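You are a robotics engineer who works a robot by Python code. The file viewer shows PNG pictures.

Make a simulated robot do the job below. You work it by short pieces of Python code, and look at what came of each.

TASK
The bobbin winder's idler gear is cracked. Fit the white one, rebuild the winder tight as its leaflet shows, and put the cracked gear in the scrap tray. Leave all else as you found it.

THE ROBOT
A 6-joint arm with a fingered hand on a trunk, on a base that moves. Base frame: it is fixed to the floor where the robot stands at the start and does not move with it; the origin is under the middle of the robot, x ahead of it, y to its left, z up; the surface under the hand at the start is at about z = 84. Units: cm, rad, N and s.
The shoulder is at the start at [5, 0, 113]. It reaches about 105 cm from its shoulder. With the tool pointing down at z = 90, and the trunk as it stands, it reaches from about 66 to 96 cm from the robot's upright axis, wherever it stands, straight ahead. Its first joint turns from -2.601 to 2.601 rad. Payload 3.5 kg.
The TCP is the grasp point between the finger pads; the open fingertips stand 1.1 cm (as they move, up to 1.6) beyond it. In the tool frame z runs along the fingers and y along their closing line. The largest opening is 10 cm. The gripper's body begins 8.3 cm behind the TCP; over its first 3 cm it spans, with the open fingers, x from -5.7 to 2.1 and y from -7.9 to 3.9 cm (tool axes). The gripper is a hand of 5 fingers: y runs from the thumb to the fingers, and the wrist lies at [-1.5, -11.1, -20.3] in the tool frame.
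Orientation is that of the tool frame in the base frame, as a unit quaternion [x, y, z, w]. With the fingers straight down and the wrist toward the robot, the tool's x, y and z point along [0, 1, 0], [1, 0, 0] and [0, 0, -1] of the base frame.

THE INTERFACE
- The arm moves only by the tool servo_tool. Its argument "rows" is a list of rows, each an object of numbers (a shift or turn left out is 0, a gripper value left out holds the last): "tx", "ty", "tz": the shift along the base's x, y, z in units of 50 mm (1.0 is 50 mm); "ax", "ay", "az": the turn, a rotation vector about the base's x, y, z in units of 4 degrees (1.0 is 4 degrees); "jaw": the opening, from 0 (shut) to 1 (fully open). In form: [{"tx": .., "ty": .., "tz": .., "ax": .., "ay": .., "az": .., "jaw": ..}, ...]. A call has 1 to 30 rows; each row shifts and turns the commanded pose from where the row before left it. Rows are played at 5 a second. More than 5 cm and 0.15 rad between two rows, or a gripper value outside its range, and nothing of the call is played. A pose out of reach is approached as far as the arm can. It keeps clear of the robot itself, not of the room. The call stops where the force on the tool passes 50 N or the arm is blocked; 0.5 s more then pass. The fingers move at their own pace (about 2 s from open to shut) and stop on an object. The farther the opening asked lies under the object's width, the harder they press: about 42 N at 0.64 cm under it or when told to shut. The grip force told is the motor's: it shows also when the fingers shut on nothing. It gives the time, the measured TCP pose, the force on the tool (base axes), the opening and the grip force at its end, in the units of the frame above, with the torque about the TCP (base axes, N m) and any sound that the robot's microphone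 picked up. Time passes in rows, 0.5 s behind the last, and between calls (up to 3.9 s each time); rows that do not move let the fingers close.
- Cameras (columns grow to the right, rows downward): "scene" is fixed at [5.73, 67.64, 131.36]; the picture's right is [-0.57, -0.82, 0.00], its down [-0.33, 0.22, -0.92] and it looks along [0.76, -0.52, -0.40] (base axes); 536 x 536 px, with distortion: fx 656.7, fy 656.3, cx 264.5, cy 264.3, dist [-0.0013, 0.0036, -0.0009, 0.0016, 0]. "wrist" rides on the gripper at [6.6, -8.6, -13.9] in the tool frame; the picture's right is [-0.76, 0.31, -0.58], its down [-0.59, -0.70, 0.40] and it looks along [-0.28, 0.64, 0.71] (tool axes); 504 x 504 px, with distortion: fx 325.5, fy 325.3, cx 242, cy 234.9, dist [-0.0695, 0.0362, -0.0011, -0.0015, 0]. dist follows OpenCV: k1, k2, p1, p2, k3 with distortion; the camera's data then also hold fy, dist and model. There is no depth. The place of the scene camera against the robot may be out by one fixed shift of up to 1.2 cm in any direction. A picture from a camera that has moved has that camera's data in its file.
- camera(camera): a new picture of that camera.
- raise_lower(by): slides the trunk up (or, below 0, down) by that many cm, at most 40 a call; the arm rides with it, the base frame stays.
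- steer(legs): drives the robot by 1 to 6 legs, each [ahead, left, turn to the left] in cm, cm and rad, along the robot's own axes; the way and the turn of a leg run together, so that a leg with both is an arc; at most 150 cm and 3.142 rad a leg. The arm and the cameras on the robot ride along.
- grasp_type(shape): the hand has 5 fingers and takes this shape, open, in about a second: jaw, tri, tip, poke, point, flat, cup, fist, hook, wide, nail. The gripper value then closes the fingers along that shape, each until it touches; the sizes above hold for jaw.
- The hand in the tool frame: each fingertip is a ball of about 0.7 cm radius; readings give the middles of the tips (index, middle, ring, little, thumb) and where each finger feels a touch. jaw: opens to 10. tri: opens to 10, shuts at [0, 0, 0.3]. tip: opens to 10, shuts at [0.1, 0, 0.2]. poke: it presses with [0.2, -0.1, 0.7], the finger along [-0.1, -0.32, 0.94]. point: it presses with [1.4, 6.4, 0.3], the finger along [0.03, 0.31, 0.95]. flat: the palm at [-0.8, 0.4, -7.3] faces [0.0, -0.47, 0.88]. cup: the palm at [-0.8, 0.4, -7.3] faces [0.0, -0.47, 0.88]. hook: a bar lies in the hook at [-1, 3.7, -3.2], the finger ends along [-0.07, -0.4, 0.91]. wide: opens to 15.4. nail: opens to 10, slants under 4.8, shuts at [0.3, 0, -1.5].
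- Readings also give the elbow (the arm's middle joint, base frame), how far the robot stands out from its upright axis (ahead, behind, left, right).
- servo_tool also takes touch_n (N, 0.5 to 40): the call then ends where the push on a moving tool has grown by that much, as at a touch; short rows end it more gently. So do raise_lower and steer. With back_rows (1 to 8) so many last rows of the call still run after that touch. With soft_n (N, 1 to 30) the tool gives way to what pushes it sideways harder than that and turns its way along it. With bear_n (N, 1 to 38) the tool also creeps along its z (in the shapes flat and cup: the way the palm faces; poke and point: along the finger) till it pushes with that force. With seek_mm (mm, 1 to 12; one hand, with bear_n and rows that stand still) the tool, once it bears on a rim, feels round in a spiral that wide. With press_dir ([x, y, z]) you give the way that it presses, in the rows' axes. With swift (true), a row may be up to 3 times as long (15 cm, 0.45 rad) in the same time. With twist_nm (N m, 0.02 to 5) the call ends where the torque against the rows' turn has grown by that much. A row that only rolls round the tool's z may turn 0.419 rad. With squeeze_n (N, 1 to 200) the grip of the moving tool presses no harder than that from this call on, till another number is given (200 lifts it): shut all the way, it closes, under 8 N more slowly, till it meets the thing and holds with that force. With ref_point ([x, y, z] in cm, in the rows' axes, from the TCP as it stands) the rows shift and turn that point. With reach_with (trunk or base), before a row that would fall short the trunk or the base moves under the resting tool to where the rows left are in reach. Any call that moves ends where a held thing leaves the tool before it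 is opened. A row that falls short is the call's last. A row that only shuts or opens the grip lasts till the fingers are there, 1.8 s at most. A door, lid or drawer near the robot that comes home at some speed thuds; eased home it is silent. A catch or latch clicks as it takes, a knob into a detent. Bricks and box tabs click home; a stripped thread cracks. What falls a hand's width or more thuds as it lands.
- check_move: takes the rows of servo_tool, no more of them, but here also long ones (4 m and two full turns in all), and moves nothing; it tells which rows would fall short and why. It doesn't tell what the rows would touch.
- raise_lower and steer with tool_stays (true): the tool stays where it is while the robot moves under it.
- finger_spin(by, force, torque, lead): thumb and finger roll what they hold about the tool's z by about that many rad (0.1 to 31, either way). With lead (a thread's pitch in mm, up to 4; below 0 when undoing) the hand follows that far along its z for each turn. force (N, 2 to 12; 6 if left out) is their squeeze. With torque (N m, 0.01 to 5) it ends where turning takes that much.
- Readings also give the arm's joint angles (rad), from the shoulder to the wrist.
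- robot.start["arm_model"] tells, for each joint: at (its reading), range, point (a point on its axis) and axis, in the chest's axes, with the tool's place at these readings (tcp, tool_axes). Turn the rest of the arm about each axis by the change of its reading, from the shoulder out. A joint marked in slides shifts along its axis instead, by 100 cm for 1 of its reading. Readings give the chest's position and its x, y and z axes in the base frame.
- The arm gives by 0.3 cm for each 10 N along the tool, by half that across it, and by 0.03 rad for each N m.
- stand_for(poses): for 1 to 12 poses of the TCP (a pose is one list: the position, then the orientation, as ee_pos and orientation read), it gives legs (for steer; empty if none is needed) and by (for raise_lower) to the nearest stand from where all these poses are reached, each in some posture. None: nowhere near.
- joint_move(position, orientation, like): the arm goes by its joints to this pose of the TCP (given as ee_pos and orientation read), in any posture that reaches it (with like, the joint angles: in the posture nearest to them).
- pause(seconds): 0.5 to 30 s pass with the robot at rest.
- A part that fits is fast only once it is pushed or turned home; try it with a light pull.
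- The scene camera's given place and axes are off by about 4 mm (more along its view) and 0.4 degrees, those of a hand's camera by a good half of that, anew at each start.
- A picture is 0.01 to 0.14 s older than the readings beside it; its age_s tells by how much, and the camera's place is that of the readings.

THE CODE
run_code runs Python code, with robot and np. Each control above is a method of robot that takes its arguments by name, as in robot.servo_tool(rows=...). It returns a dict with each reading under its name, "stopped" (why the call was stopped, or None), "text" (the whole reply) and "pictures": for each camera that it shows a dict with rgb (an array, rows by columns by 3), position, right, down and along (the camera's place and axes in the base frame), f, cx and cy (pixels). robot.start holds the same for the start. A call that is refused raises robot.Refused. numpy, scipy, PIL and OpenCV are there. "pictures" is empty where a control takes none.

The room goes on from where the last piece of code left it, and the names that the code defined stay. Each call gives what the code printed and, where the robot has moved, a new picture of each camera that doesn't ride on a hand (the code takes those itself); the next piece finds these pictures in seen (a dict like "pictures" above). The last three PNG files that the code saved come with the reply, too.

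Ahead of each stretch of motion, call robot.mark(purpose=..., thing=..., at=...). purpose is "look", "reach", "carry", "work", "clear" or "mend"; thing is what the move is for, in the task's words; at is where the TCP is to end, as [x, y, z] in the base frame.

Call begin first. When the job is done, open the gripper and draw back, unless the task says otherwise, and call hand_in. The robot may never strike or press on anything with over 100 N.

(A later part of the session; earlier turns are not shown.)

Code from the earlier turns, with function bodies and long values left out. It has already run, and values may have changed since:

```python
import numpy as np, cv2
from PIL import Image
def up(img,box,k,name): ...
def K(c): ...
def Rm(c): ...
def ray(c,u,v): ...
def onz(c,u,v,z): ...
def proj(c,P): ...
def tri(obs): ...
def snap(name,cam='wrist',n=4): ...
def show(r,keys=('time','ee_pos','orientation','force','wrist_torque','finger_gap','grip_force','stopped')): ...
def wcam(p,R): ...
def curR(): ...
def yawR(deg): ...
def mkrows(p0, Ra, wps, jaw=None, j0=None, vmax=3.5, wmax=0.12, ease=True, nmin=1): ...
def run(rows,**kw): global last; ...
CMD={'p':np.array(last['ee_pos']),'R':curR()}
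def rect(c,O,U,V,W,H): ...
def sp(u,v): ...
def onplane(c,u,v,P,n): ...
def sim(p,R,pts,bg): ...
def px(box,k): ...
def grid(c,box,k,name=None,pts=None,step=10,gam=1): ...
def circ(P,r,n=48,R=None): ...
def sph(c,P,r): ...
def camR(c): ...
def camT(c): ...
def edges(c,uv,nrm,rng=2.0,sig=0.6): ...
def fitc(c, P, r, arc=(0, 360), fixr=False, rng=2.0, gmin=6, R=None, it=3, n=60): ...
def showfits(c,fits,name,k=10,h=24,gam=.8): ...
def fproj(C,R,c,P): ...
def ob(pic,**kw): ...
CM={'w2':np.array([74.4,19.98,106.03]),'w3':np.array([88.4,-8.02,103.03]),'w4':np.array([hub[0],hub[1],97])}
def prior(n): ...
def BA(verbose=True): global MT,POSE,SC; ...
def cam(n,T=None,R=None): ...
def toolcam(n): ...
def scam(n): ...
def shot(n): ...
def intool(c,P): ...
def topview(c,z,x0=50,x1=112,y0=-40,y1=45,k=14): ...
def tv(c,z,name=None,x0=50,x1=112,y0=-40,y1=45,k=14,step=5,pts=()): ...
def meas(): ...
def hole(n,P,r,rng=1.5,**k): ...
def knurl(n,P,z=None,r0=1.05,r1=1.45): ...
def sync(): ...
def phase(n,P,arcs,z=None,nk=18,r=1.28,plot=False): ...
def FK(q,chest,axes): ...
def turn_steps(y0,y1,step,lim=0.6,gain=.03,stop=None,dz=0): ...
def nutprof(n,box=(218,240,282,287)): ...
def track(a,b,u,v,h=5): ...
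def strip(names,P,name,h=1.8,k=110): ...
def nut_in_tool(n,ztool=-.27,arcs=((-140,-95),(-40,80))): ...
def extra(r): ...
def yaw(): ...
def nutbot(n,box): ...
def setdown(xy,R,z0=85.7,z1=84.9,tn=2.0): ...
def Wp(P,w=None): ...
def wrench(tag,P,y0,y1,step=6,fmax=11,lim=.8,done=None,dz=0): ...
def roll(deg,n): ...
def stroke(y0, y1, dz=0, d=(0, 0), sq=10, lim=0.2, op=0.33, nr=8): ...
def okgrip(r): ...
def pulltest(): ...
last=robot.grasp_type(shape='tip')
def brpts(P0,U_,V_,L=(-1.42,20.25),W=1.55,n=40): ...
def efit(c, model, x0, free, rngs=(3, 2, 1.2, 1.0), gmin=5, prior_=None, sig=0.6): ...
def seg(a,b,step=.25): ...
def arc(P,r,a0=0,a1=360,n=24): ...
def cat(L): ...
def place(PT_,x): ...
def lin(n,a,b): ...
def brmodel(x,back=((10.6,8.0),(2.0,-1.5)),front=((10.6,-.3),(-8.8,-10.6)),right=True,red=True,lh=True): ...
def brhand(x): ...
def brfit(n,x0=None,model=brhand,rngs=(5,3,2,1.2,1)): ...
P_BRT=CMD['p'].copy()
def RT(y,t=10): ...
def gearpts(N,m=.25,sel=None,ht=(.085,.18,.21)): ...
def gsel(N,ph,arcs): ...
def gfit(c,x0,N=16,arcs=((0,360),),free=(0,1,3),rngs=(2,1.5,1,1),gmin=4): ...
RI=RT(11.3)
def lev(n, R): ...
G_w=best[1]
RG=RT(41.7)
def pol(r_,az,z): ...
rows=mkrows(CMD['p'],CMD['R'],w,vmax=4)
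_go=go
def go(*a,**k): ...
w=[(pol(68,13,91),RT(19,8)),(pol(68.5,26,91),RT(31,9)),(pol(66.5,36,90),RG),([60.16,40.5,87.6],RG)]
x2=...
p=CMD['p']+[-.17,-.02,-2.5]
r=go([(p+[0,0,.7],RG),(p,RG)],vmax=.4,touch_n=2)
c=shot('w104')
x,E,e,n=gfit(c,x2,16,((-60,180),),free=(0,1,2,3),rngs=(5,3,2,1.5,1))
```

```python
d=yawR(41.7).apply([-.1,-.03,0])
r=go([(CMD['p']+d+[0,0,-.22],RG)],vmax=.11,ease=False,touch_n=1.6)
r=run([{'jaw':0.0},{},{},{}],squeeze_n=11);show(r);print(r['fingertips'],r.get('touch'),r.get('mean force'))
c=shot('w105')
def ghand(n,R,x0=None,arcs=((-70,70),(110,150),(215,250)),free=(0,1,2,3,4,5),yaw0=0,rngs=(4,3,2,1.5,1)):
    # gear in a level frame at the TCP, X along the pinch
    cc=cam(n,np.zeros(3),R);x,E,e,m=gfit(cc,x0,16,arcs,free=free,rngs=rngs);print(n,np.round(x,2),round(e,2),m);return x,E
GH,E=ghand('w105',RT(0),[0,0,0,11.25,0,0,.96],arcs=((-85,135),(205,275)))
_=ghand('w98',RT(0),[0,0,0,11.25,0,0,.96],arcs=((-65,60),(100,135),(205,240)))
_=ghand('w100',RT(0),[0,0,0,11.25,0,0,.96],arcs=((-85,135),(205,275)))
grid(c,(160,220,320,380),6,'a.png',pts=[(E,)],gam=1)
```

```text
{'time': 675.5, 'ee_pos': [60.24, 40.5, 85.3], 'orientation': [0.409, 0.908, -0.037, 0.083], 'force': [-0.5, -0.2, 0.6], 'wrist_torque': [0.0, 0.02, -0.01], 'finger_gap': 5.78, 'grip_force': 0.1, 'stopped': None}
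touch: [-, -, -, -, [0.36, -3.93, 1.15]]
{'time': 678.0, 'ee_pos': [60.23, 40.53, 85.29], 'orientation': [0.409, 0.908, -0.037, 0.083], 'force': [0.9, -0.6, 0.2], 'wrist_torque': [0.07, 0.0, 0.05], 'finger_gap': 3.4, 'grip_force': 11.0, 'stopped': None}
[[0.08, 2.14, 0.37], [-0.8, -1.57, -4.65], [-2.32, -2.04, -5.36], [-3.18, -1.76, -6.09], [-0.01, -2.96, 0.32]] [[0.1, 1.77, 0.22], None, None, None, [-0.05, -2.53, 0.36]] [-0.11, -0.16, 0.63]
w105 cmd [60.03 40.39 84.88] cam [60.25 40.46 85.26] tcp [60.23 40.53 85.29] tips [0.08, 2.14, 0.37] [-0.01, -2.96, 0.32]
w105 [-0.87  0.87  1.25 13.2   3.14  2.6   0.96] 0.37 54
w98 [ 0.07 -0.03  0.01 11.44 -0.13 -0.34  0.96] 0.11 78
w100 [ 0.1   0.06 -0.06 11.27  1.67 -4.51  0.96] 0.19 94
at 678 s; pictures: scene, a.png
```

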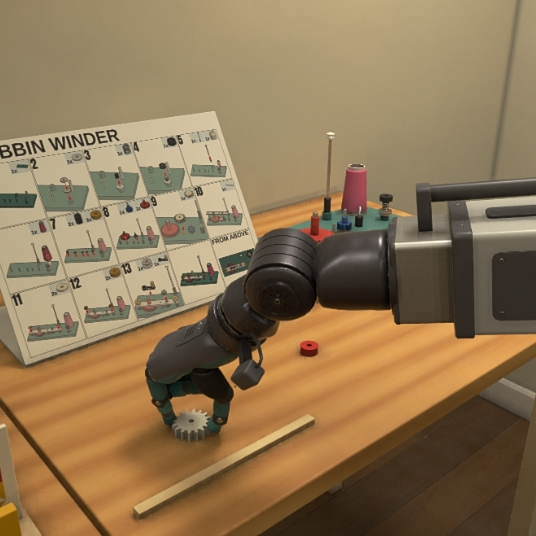

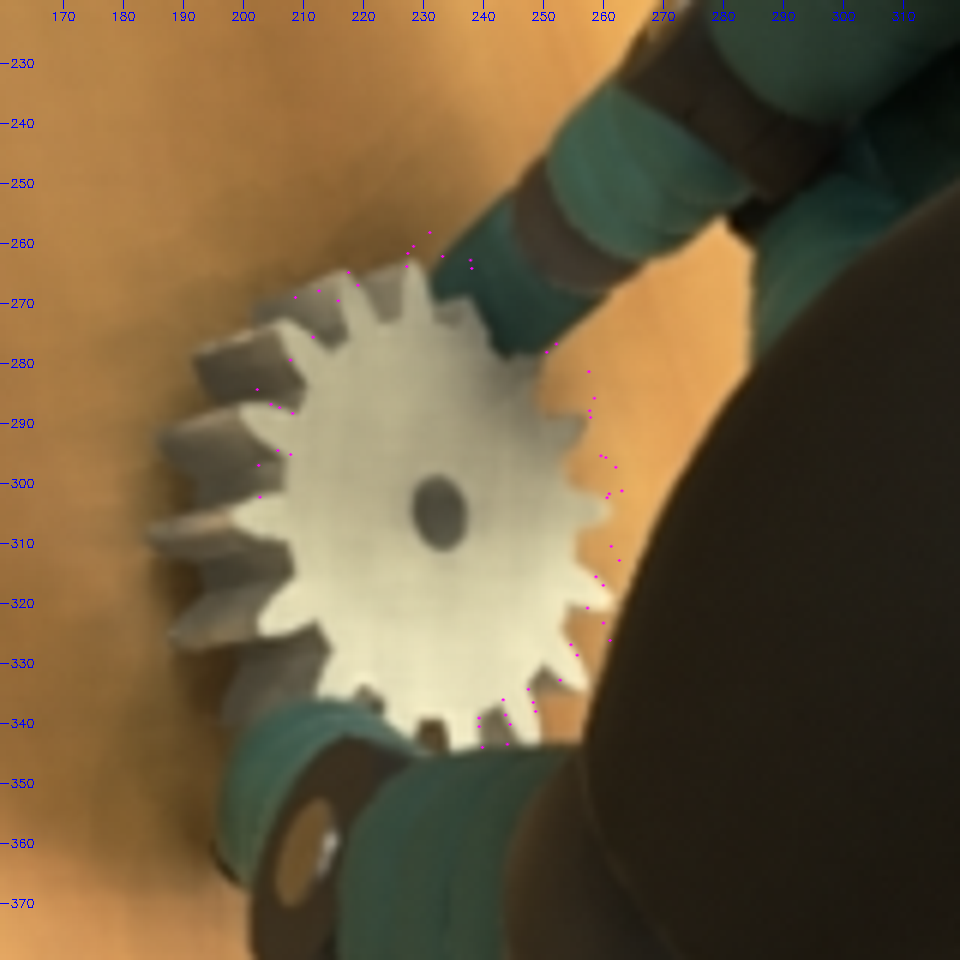

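```python
_=ghand('w105',RT(0),[-.38,0,-.05,11.25,0,0,.96],arcs=((-85,135),(205,275)),rngs=(3,2,1.5,1))
robot.mark(purpose='carry',thing='white gear',at=[94.8,-9.87,87.7])
r=go([(CMD['p']+[.1,.05,1.0],RG),(CMD['p']+[.8,.2,3.2],RG)],vmax=.8)
print(r['fingertips'])
c=shot('w106')
ym=(r['fingertips'][0][1]+r['fingertips'][4][1])/2
GH,E=ghand('w106',RT(0),[ym+.03,0,-.05,11.25,0,0,.96],arcs=((-85,135),(205,275)),rngs=(3,2,1.5,1))
grid(c,(160,220,320,380),6,'a.png',pts=[(E,)],gam=1)
```

```text
w105 [-0.33 -0.05 -0.08 12.32  0.25 -0.08  0.96] 0.11 99
{'time': 679.7, 'ee_pos': [60.95, 40.72, 88.54], 'orientation': [0.409, 0.908, -0.037, 0.083], 'force': [0.3, 0.6, 0.8], 'wrist_torque': [0.01, 0.04, 0.01], 'finger_gap': 3.41, 'grip_force': 10.9, 'stopped': None}
touch: [[0.1, 1.84, 0.3], -, -, -, [0.01, -2.53, 0.28]]
[[0.08, 2.14, 0.37], [-0.85, -1.5, -4.86], [-2.31, -1.95, -5.48], [-3.19, -1.66, -6.33], [-0.01, -2.96, 0.32]]
w106 cmd [60.83 40.59 88.08] cam [61.03 40.75 88.63] tcp [60.95 40.72 88.54] tips [0.08, 2.14, 0.37] [-0.01, -2.96, 0.32]
w106 [-0.32 -0.05 -0.1  12.4   0.74 -1.61  0.96] 0.11 97
at 680 s; pictures: scene, a.png
```

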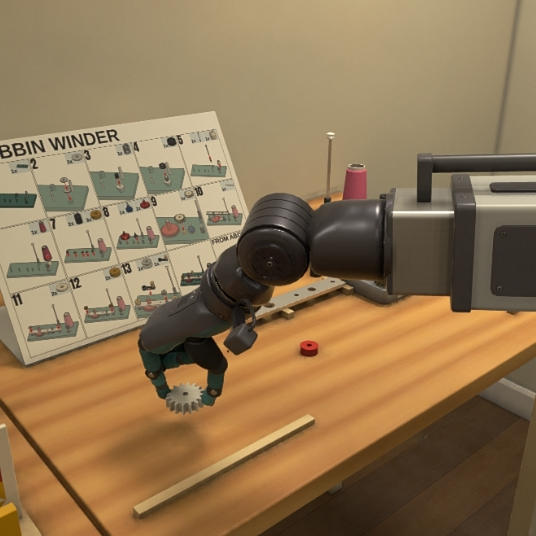

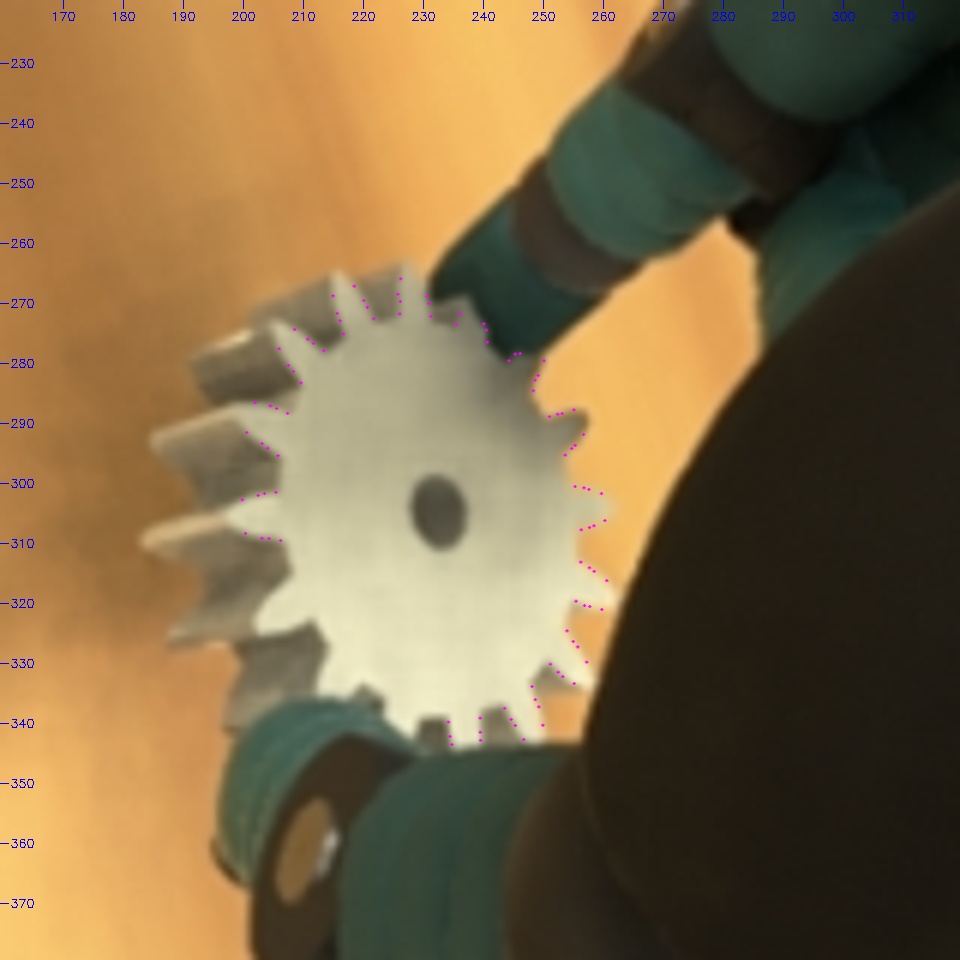

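```python
RI2=RT(10.3)
w=[(pol(71,28,92.5),RT(32)),([80,10,94],RT(19)),([88,-9.5,93.8],RI2),([91.8,-13.6,93],RI2)]
print(robot.check_move(rows=mkrows(CMD['p'],CMD['R'],w,vmax=3.3))['text'][:100])
r=go(w,vmax=3.3)
snap('w107',n=10);CM['w107']=CMD['p'].copy();c=cam('w107');print(c['T'],r['fingertips'])
GH,E=ghand('w107',RT(0),GH,arcs=((-85,135),(205,275)),rngs=(3,2,1.5,1))
grid(c,(60,140,320,380),4,'a.png',pts=[(E,)],gam=.8)
tv(c,87.66,'b.png',x0=89,x1=100,y0=-16,y1=0,k=70,step=1)
```

```text
every row is in reach
fingertips at the last pose, as now bent (base frame): [[94.1, -13.1, 93.0], [
{'time': 685.1, 'ee_pos': [91.73, -13.31, 93.3], 'orientation': [0.638, 0.765, -0.055, 0.069], 'force': [-0.7, 0.4, 0.2], 'wrist_torque': [-0.01, 0.01, -0.02], 'finger_gap': 3.39, 'grip_force': 11.3, 'stopped': None}
touch: [[0.11, 1.85, 0.29], -, -, -, [0.08, -2.5, 0.29]]
[ 91.79 -13.42  93.2 ] [[0.08, 2.14, 0.37], [-0.85, -1.5, -4.86], [-2.31, -1.95, -5.48], [-3.19, -1.66, -6.33], [0.13, -2.95, 0.34]]
w107 [-0.26 -0.02 -0.15 11.47  0.81 -3.62  0.96] 0.18 94
at 685 s; pictures: scene, a.png, b.png
```

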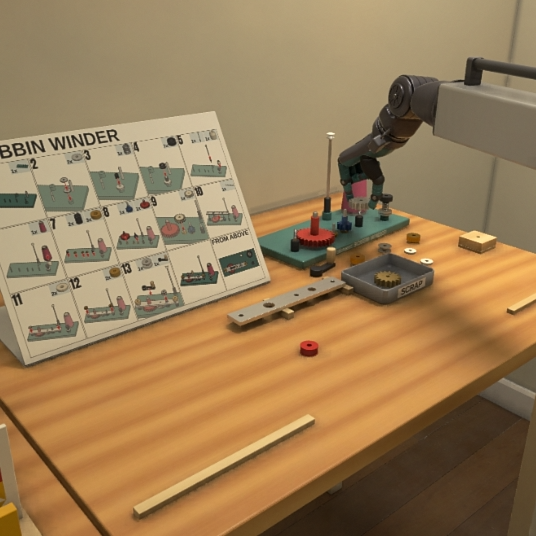

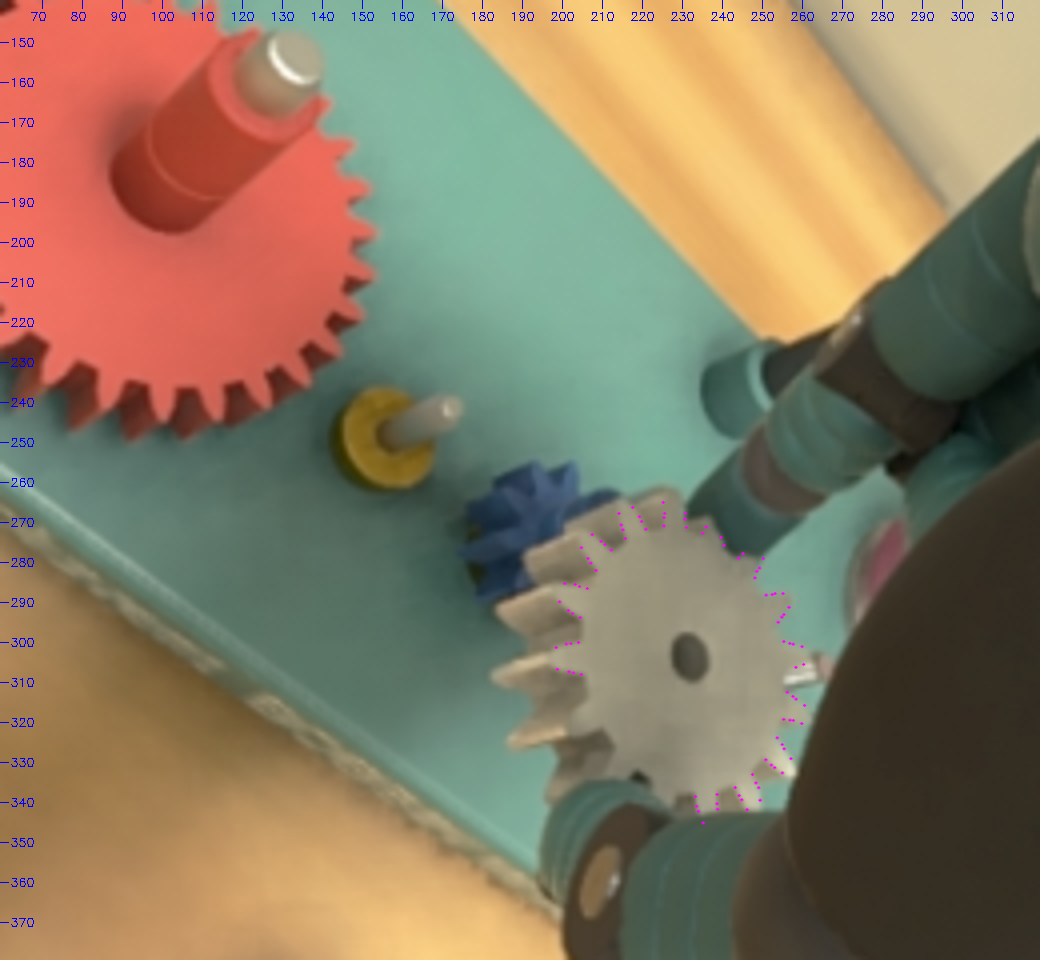

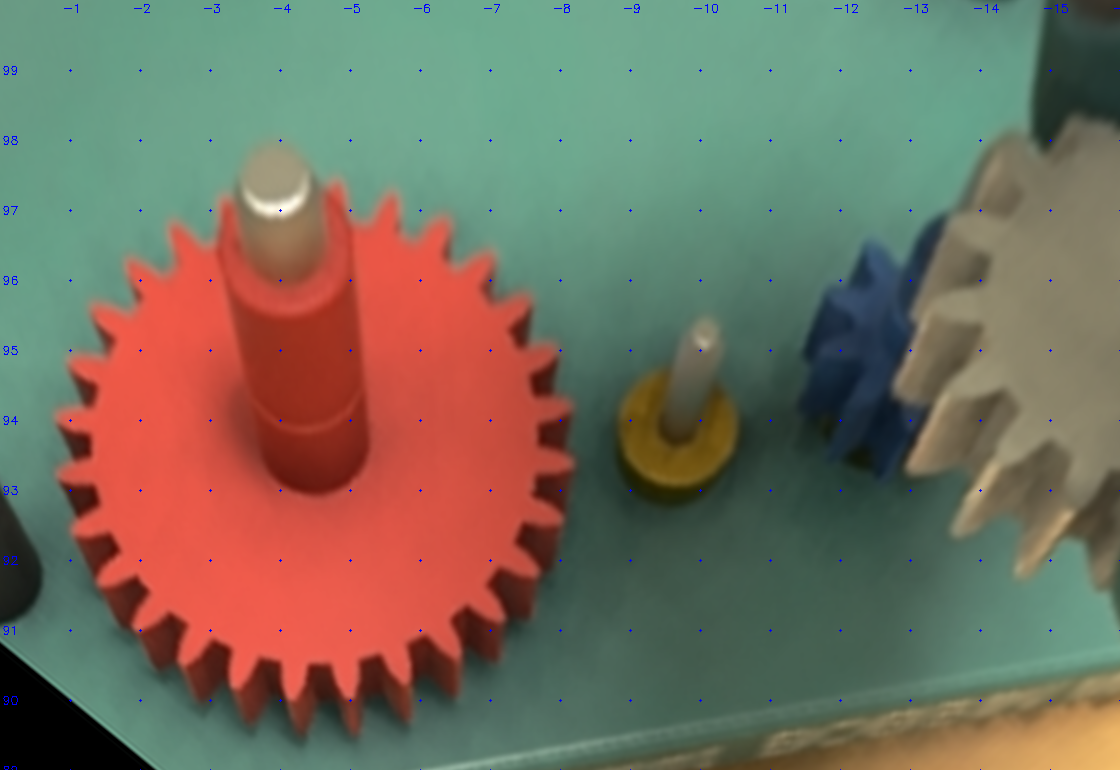

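```python
x,E,e,n=gfit(c,G_red+[0,-.15,0,0,0,0,0],28,((20,255),(-90,-15)),free=(0,1,3));print('red',np.round(x,2),e,n)
RI2=RT(11.2,6.2)
r=go([([94.6,-10.2,92.3],RI2),([95.02,-9.82,91.2],RI2),([95.02,-9.82,89.8],RI2)],vmax=1.3)
snap('w108',n=10);CM['w108']=CMD['p'].copy();c=cam('w108');print(c['T'],r['fingertips'])
def both(n,Rc,g0,r0,garcs=((-74,146),(216,286)),rarcs=((130,262),(-80,-25))):
    cc=cam(n,np.zeros(3),Rc)
    g,E1,e1,m1=gfit(cc,g0,16,garcs,free=(0,1,2,3,4,5),rngs=(3,2,1.5,1))
    rr,E2,e2,m2=gfit(cc,r0,28,rarcs,free=(0,1,2,3),rngs=(4,3,2,1.5,1))
    print(n,'gear',np.round(g,2),round(e1,2),m1,'\n    red',np.round(rr,2),round(e2,2),m2,'\n    diff',np.round(g[:3]-rr[:3],2));return g,rr,E1,E2
g98,r98,_,_=both('w98',RI,[.07,0,0,22.7,0,0,.96],[-.92,5.5,0,-4.95,0,0,.97],garcs=((-54,71),(111,146),(216,251)))
g,rr,E1,E2=both('w108',RI2,[-.26,-.06,-.15,22.7,0,0,.96],np.r_[G_red[:3]+[.04,-.06,0]-c['T'],-4.95,0,0,.97])
grid(c,(60,170,300,380),5,'a.png',pts=[(E1,),(E2,(0,0,255))],gam=.8)
```

```text
red [93.71 -4.5  87.66 -5.08  0.    0.    0.97] 0.10248564229928853 197
{'time': 686.7, 'ee_pos': [95.09, -9.56, 90.45], 'orientation': [0.636, 0.77, -0.035, 0.042], 'force': [-0.8, 0.3, -0.1], 'wrist_torque': [0.02, 0.03, 0.04], 'finger_gap': 3.39, 'grip_force': 10.9, 'stopped': None}
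touch: [[0.03, 1.92, 0.23], -, -, -, [0.15, -2.46, 0.28]]
[95.05 -9.68 90.17] [[0.08, 2.14, 0.37], [-0.85, -1.5, -4.86], [-2.31, -1.95, -5.48], [-3.19, -1.66, -6.33], [0.13, -2.95, 0.34]]
w98 gear [ 0.08 -0.02  0.   22.73 -0.16 -0.38  0.96] 0.11 78 
    red [-0.94  5.48  0.08 -5.13  0.    0.    0.97] 0.22 107 
    diff [ 1.02 -5.5  -0.08]
w108 gear [-0.23 -0.08 -0.19 22.66  0.18 -0.17  0.96] 0.18 93 
    red [-1.3   5.18 -2.56 -4.84  0.    0.    0.97] 0.2 107 
    diff [ 1.07 -5.26  2.37]
at 687 s; pictures: scene, a.png
```

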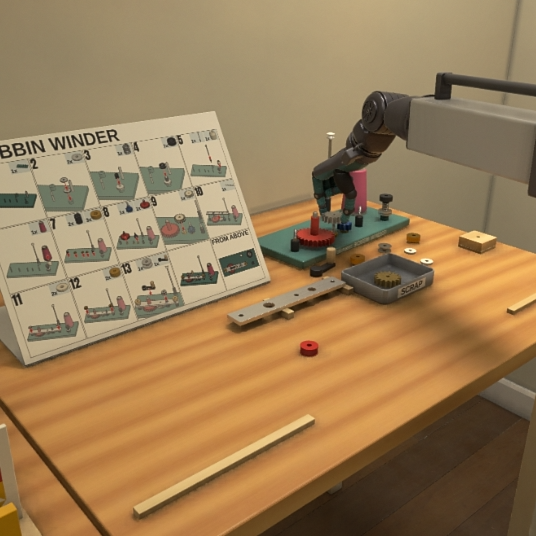

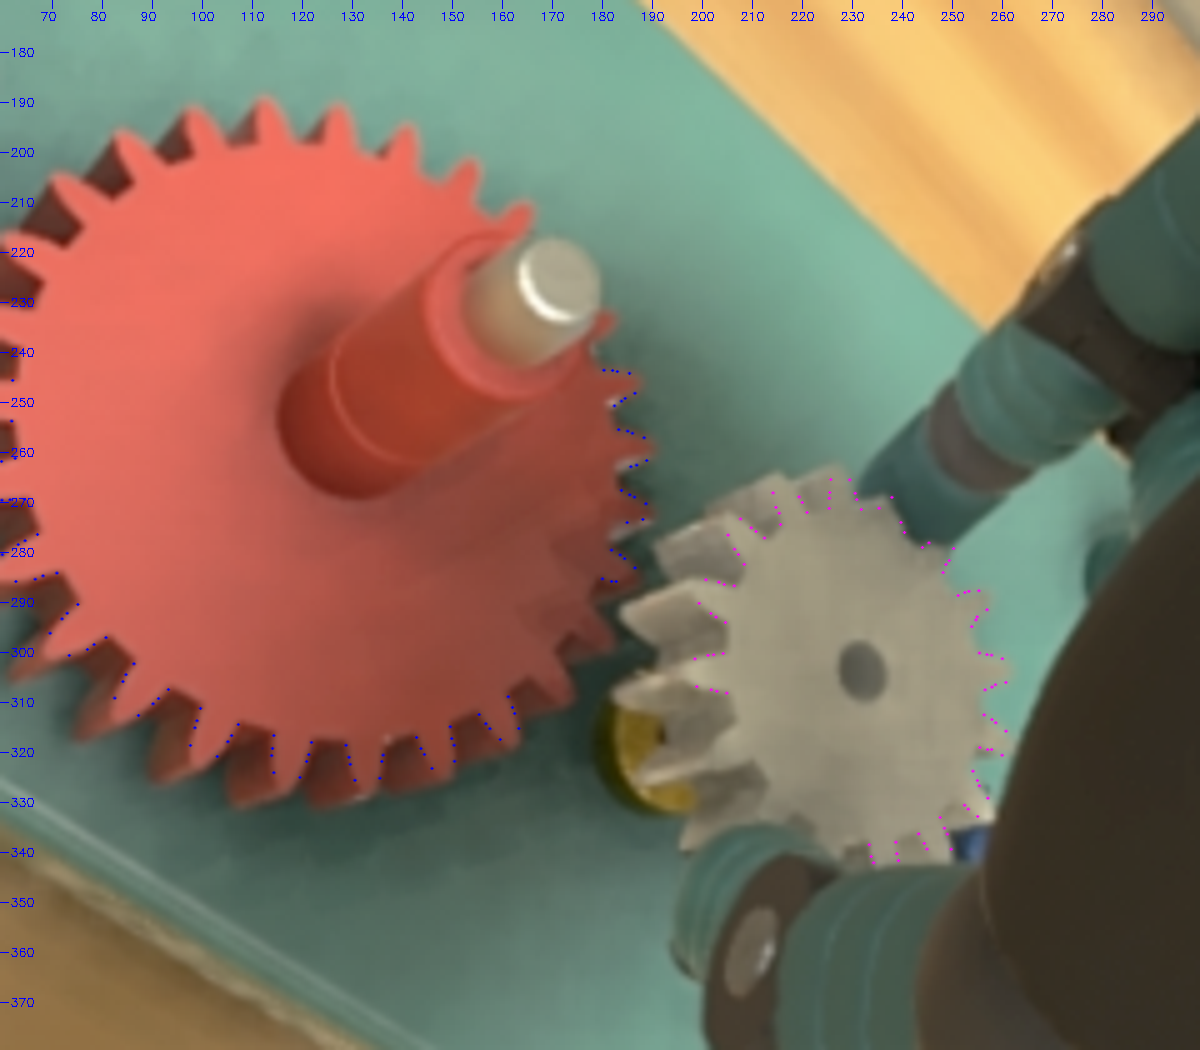

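```python
r=go([(CMD['p']+[-.05,-.24,-.42],RI2)],vmax=.2,touch_n=2)
snap('w109',n=10);CM['w109']=CMD['p'].copy();c=cam('w109')
g,rr,E1,E2=both('w109',RI2,g,rr+[.05,.24,.42,0,0,0,0],rarcs=((60,262),(-80,-25)))
_=both('w98',RI,g98,r98,garcs=((-54,71),(111,146),(216,251)),rarcs=((60,262),(-80,-25)))
grid(c,(60,170,300,380),5,'a.png',pts=[(E1,),(E2,(0,0,255))],gam=.8)
```

```text
{'time': 687.9, 'ee_pos': [95.19, -9.92, 89.75], 'orientation': [0.636, 0.77, -0.035, 0.042], 'force': [-0.7, 0.8, -0.4], 'wrist_torque': [-0.05, 0.02, 0.01], 'finger_gap': 3.29, 'grip_force': 11.4, 'stopped': None}
touch: [[0.08, 1.93, 0.23], -, -, -, [-0.19, -2.53, 0.27]]
w109 gear [-0.29 -0.1  -0.08 24.53  0.61 -0.59  0.96] 0.19 93 
    red [-1.34  5.53 -1.98 -4.81  0.    0.    0.97] 0.2 147 
    diff [ 1.05 -5.64  1.9 ]
w98 gear [ 0.08 -0.02  0.01 22.74 -0.14 -0.36  0.96] 0.11 78 
    red [-0.95  5.49  0.09 -5.09  0.    0.    0.97] 0.2 147 
    diff [ 1.03 -5.51 -0.09]
at 688 s; pictures: scene, a.png
```

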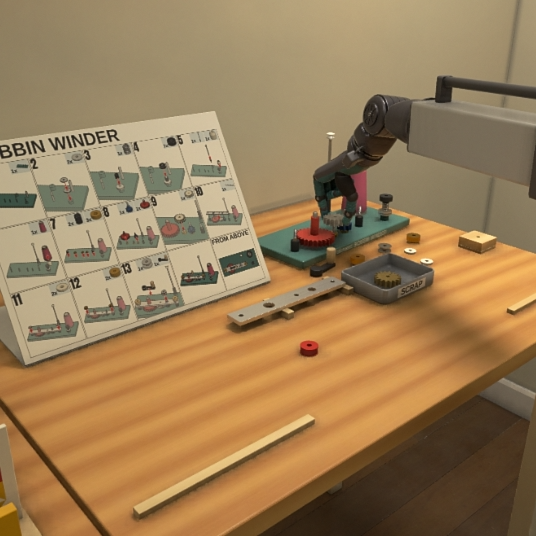

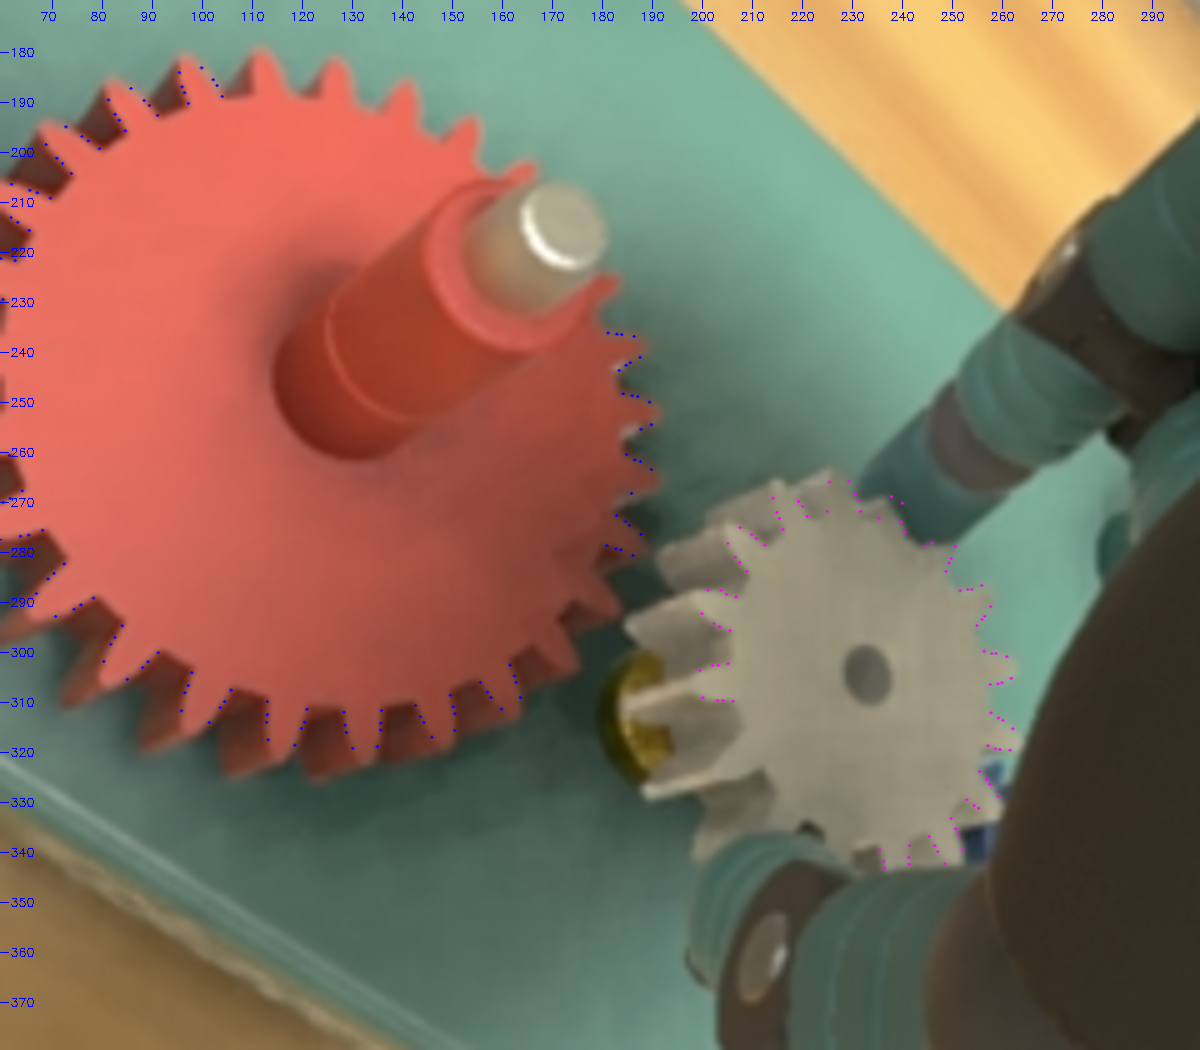

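```python
RI2=RT(10.4,6.0)
p=CMD['p']+[-.02,.1,0]
r=go([(p+[0,0,-.1],RI2),(p+[0,0,-2.2],RI2)],vmax=.12,wmax=.01,ease=False,touch_n=2.5)
snap('w110',n=6);CM['w110']=CMD['p'].copy();c=cam('w110');print(CMD['p'],p,r['fingertips'])
g,rr,E1,E2=both('w110',RI2,g,rr+np.r_[0,-.1,p[2]-CMD['p'][2],0,0,0,0],rarcs=((60,262),(-80,-25)))
grid(c,(130,200,300,380),6,'a.png',pts=[(E1,),(E2,(0,0,255))],gam=.8)
```

```text
{'time': 692.0, 'ee_pos': [95.16, -9.83, 87.92], 'orientation': [0.639, 0.767, -0.035, 0.041], 'force': [-1.2, -1.3, -1.2], 'wrist_torque': [0.04, 0.0, 0.02], 'finger_gap': 3.33, 'grip_force': 10.6, 'stopped': "stopped in row 18: the force on the tool changed by as much as was asked; the commanded pose now lies on the row's line, as far along as the tool got"}
touch: [[0.07, 1.81, 0.3], -, -, -, [-0.01, -2.49, 0.28]]
[94.95 -9.96 87.86] [94.95 -9.96 89.38] [[0.08, 2.14, 0.37], [-0.85, -1.5, -4.86], [-2.31, -1.95, -5.48], [-3.19, -1.66, -6.33], [-0.02, -2.99, 0.31]]
w110 gear [-0.33 -0.03  0.01 22.37  1.21 -1.21  0.96] 0.11 95 
    red [-1.38  5.42 -0.08 -4.47  0.    0.    0.97] 0.21 147 
    diff [ 1.06 -5.45  0.08]
at 692 s; pictures: scene, a.png
```

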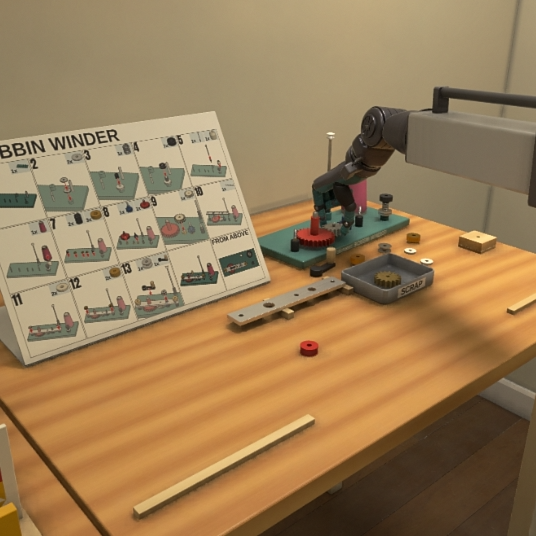

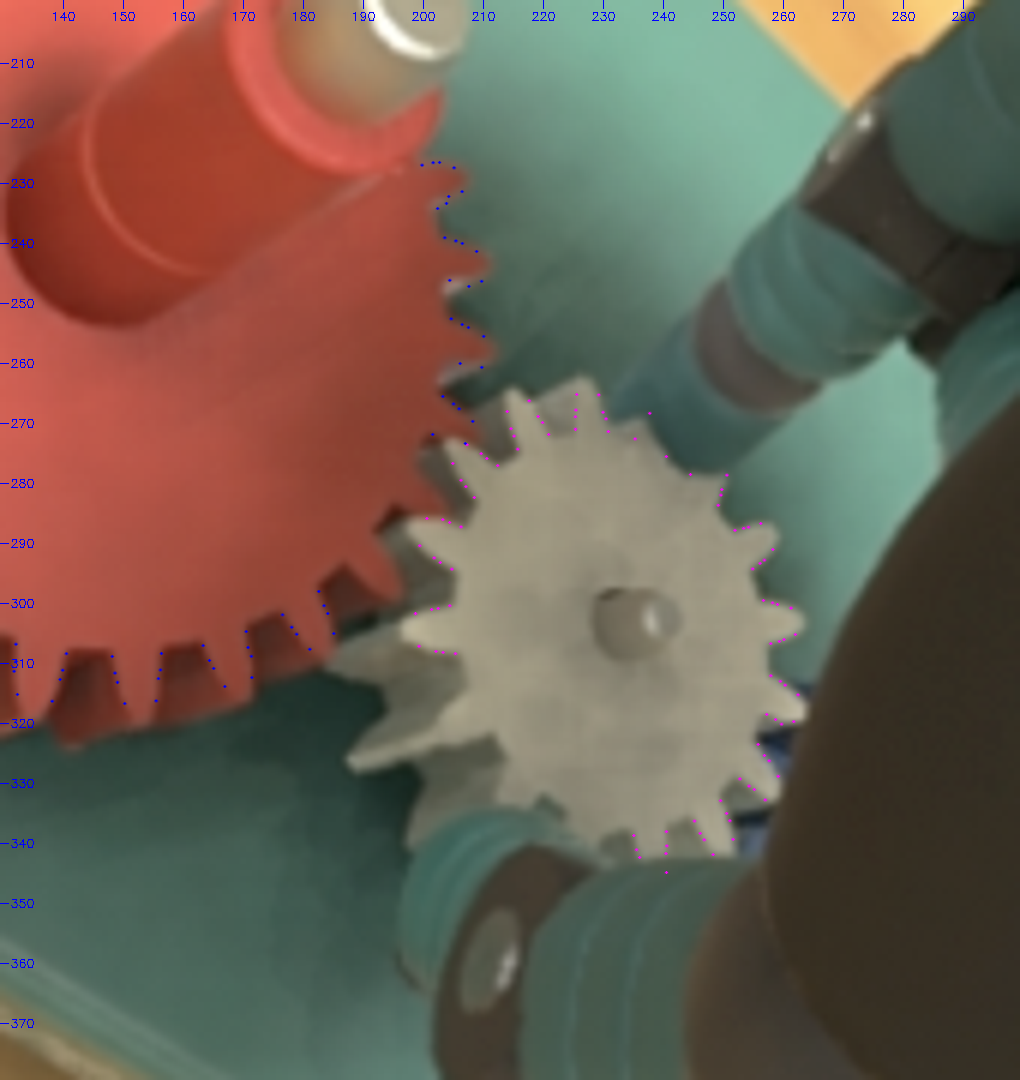

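```python
r=go([(CMD['p']+[-.04,-.05,-.25],RI2)],vmax=.09,ease=False,touch_n=2.5)
robot.mark(purpose='clear',thing='white gear',at=[92.5,-10.5,93.5])
r=run([{'jaw':.56},{},{}]);show(r);print(r.get('touch'))
p=CMD['p'].copy()
r=go([(p+[0,0,2.5],RI2),([94.3,-10.2,92.3],RI2),([92.5,-10.8,93.6],RT(8,4))],vmax=1.5)
snap('w111',n=10);CM['w111']=CMD['p'].copy();c=cam('w111')
Rc=CMD['R'];T=c['T']
g,rr,E1,E2=both('w111',Rc,np.r_[[94.78,-9.87,87.66]-T,22.6,0,0,.96],np.r_[[93.76,-4.38,87.66]-T,-4.8,0,0,.97],garcs=((-60,70),(115,250)),rarcs=((20,262),(-80,-25)))
grid(c,(110,200,280,360),6,'a.png',gam=.9)
snap('s81','scene',n=8);grid(scam('s81'),(285,195,375,260),11,'b.png',gam=.8)
```

```text
{'time': 693.5, 'ee_pos': [95.09, -9.85, 87.72], 'orientation': [0.639, 0.767, -0.029, 0.043], 'force': [0.2, -2.0, 0.2], 'wrist_torque': [0.03, 0.0, 0.03], 'finger_gap': 3.33, 'grip_force': 11.0, 'stopped': "stopped in row 3: the force on the tool changed by as much as was asked; the commanded pose now lies on the row's line, as far along as the tool got"}
touch: [[0.19, 1.93, 0.3], -, -, -, [0.17, -2.46, 0.26]]
{'time': 695.3, 'ee_pos': [95.08, -9.8, 87.72], 'orientation': [0.64, 0.767, -0.029, 0.043], 'force': [-1.0, 0.4, -0.5], 'wrist_torque': [0.04, -0.01, 0.01], 'finger_gap': 5.89, 'grip_force': 0.0, 'stopped': None}
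None
{'time': 697.1, 'ee_pos': [92.51, -10.86, 93.53], 'orientation': [0.657, 0.753, -0.026, 0.022], 'force': [-0.5, -0.5, -0.4], 'wrist_torque': [-0.02, 0.01, -0.03], 'finger_gap': 5.84, 'grip_force': 0.0, 'stopped': None}
w111 gear [ 2.21  0.99 -5.75 22.08 -0.33 -0.06  0.96] 0.19 96 
    red [ 1.16  6.38 -5.67 -3.57  0.    0.    0.97] 0.19 183 
    diff [ 1.05 -5.39 -0.08]
at 697 s; pictures: scene, a.png, b.png
```

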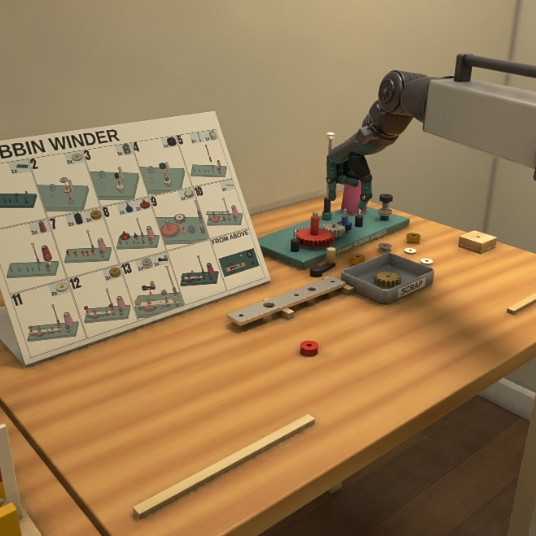

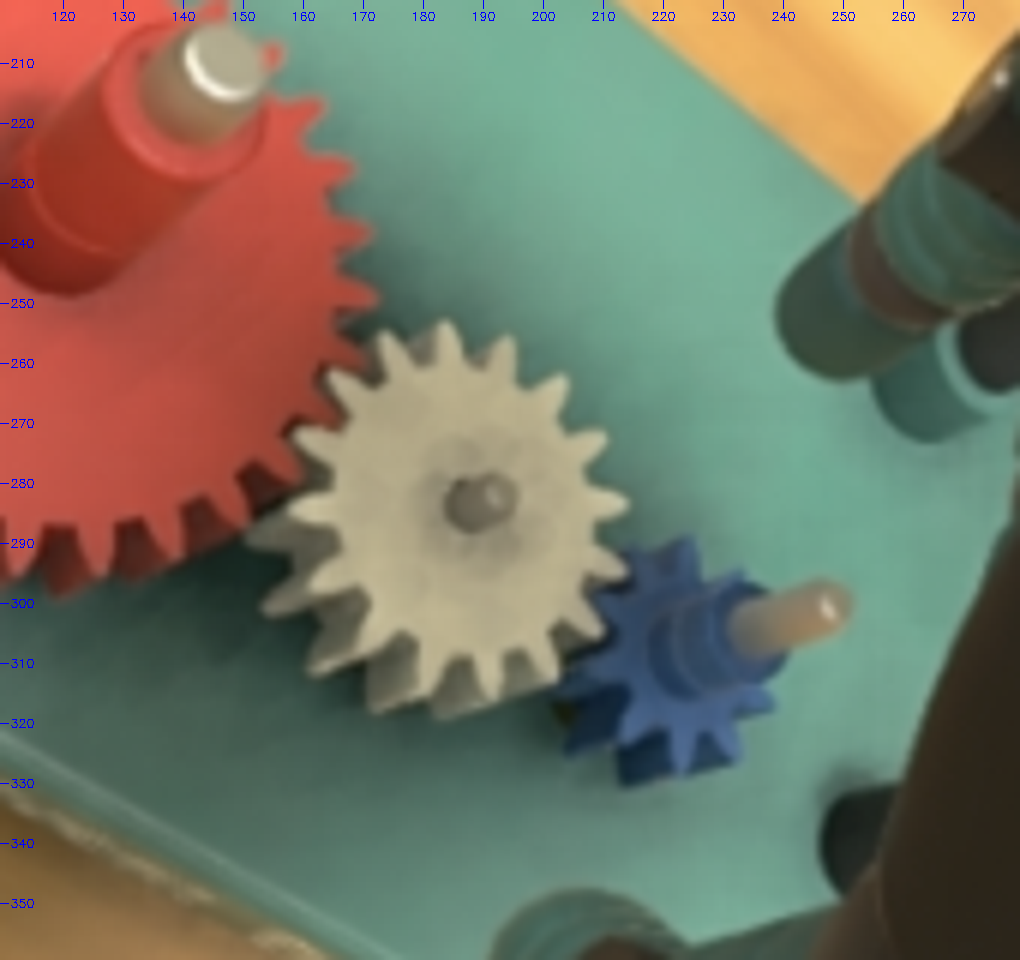

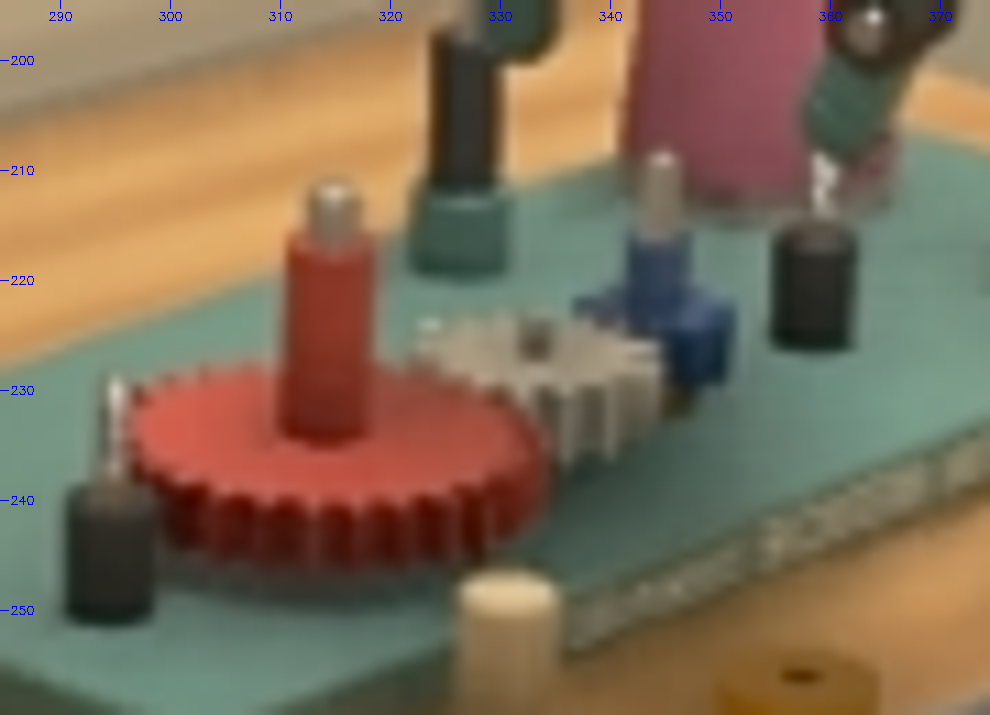

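```python
def hz(c,u,v,xy):
    d=ray(c,u,v);o=np.array(c['position']);t=(np.array(xy)-o[:2])@d[:2]/(d[:2]@d[:2]);return (o+t*d)
c=cam('w96');print(hz(c,174,273.3,G_idler[:2])-G_idler[:3])
cc=cam('w111',np.zeros(3),Rc);print(hz(cc,192.6,282,g[:2])-g[:3])
a=grid(scam('s79'),(310,205,360,245),11,gam=.8);b=grid(scam('s81'),(310,205,360,245),11,gam=.8);Image.fromarray(np.hstack([a,b])).save('a.png')
a=grid(cam('w96'),(150,255,190,295),14,gam=.8);b=grid(cam('w111'),(170,262,210,302),14,gam=.8);Image.fromarray(np.hstack([a,b])).save('b.png')
# bridge on the sticks
print(P_BRT)
c=cam('w95');grid(c,(0,100,420,504),2,'c.png',step=50)
```

```text
[0.03 0.05 0.74]
[-0.01 -0.03  0.62]
[78.   13.3  85.57]
at 697 s; pictures: a.png, b.png, c.png
```

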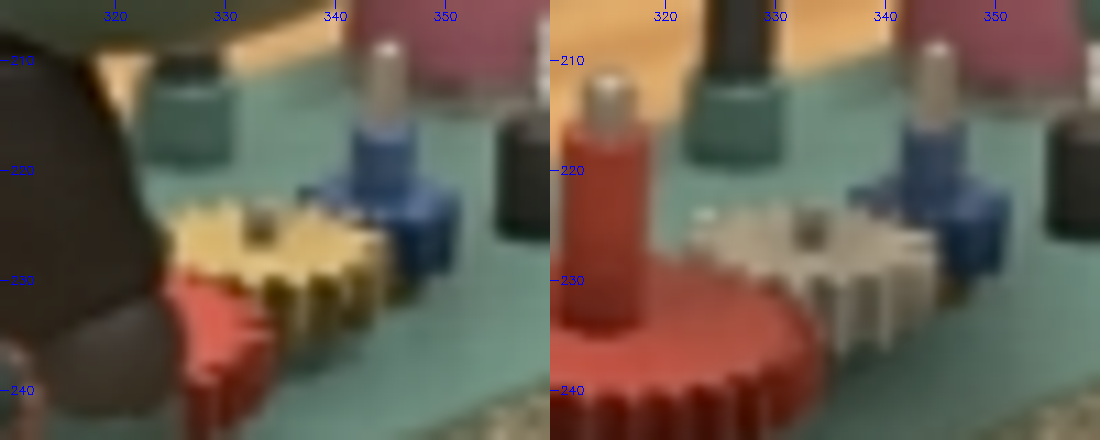

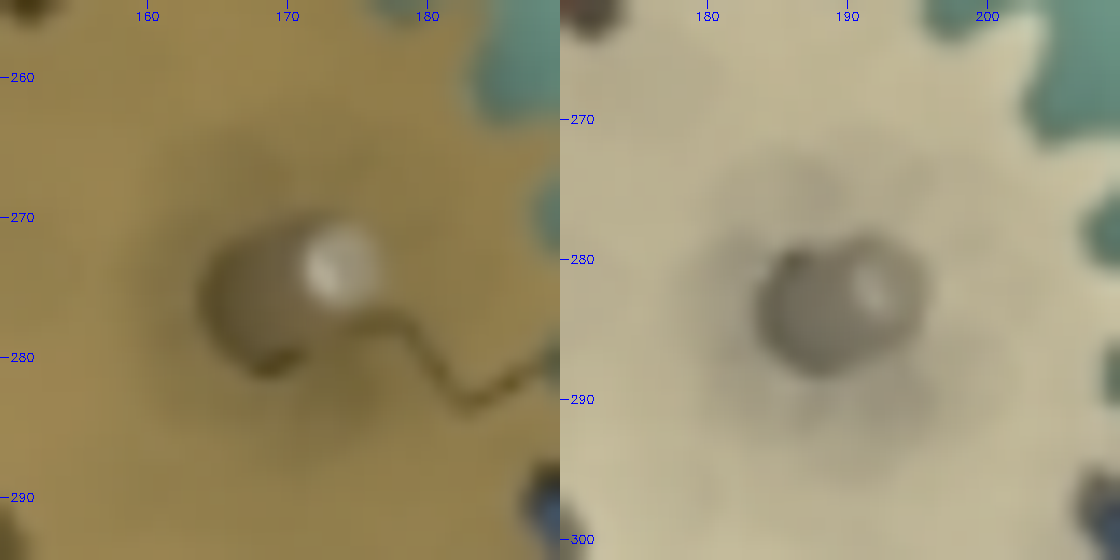

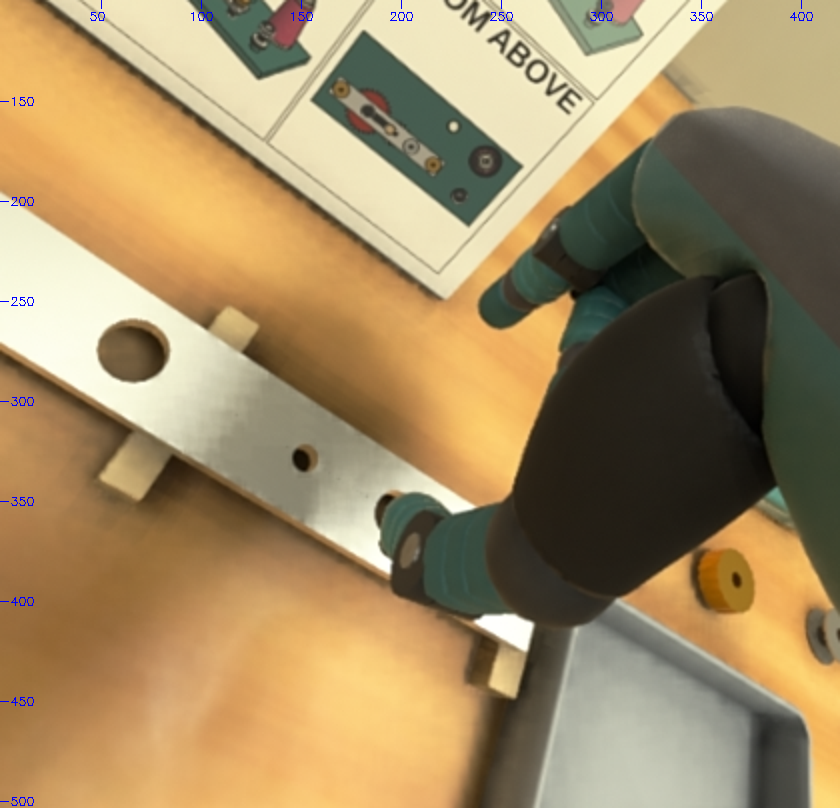

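```python
RB=yawR(4.6)
robot.mark(purpose='reach',thing='bridge',at=[78.0,13.15,85.6])
r=go([([86,-2,93.8],yawR(6)),([79,11.5,90.5],RB),([78.0,13.15,87.6],RB)],jaw=.46,vmax=3)
c=shot('w112')
BH,E=brfit('w112',[.05,-.1,-1.85,0,0,0],model=lambda x:brmodel(x,back=((10.6,-1),),front=((10.6,1),(-9,-10.6))),rngs=(8,5,3,2,1.2,1))
grid(c,(0,130,400,470),3,'a.png',gam=.9,step=20,pts=[(E,)])
```

```text
{'time': 700.3, 'ee_pos': [78.05, 13.24, 87.22], 'orientation': [0.677, 0.736, -0.003, -0.002], 'force': [0.0, 0.8, -0.4], 'wrist_torque': [-0.01, 0.0, 0.0], 'finger_gap': 5.13, 'grip_force': 0.0, 'stopped': None}
w112 cmd [78.   13.15 87.6 ] cam [77.93 13.33 87.25] tcp [78.05 13.24 87.22] tips [0.04, 3.05, 0.32] [-0.02, -3.12, 0.3]
w112 [-0.01 -0.29 -1.53  0.07 -0.22  0.04] 0.1 166
at 700 s; pictures: scene, a.png
```

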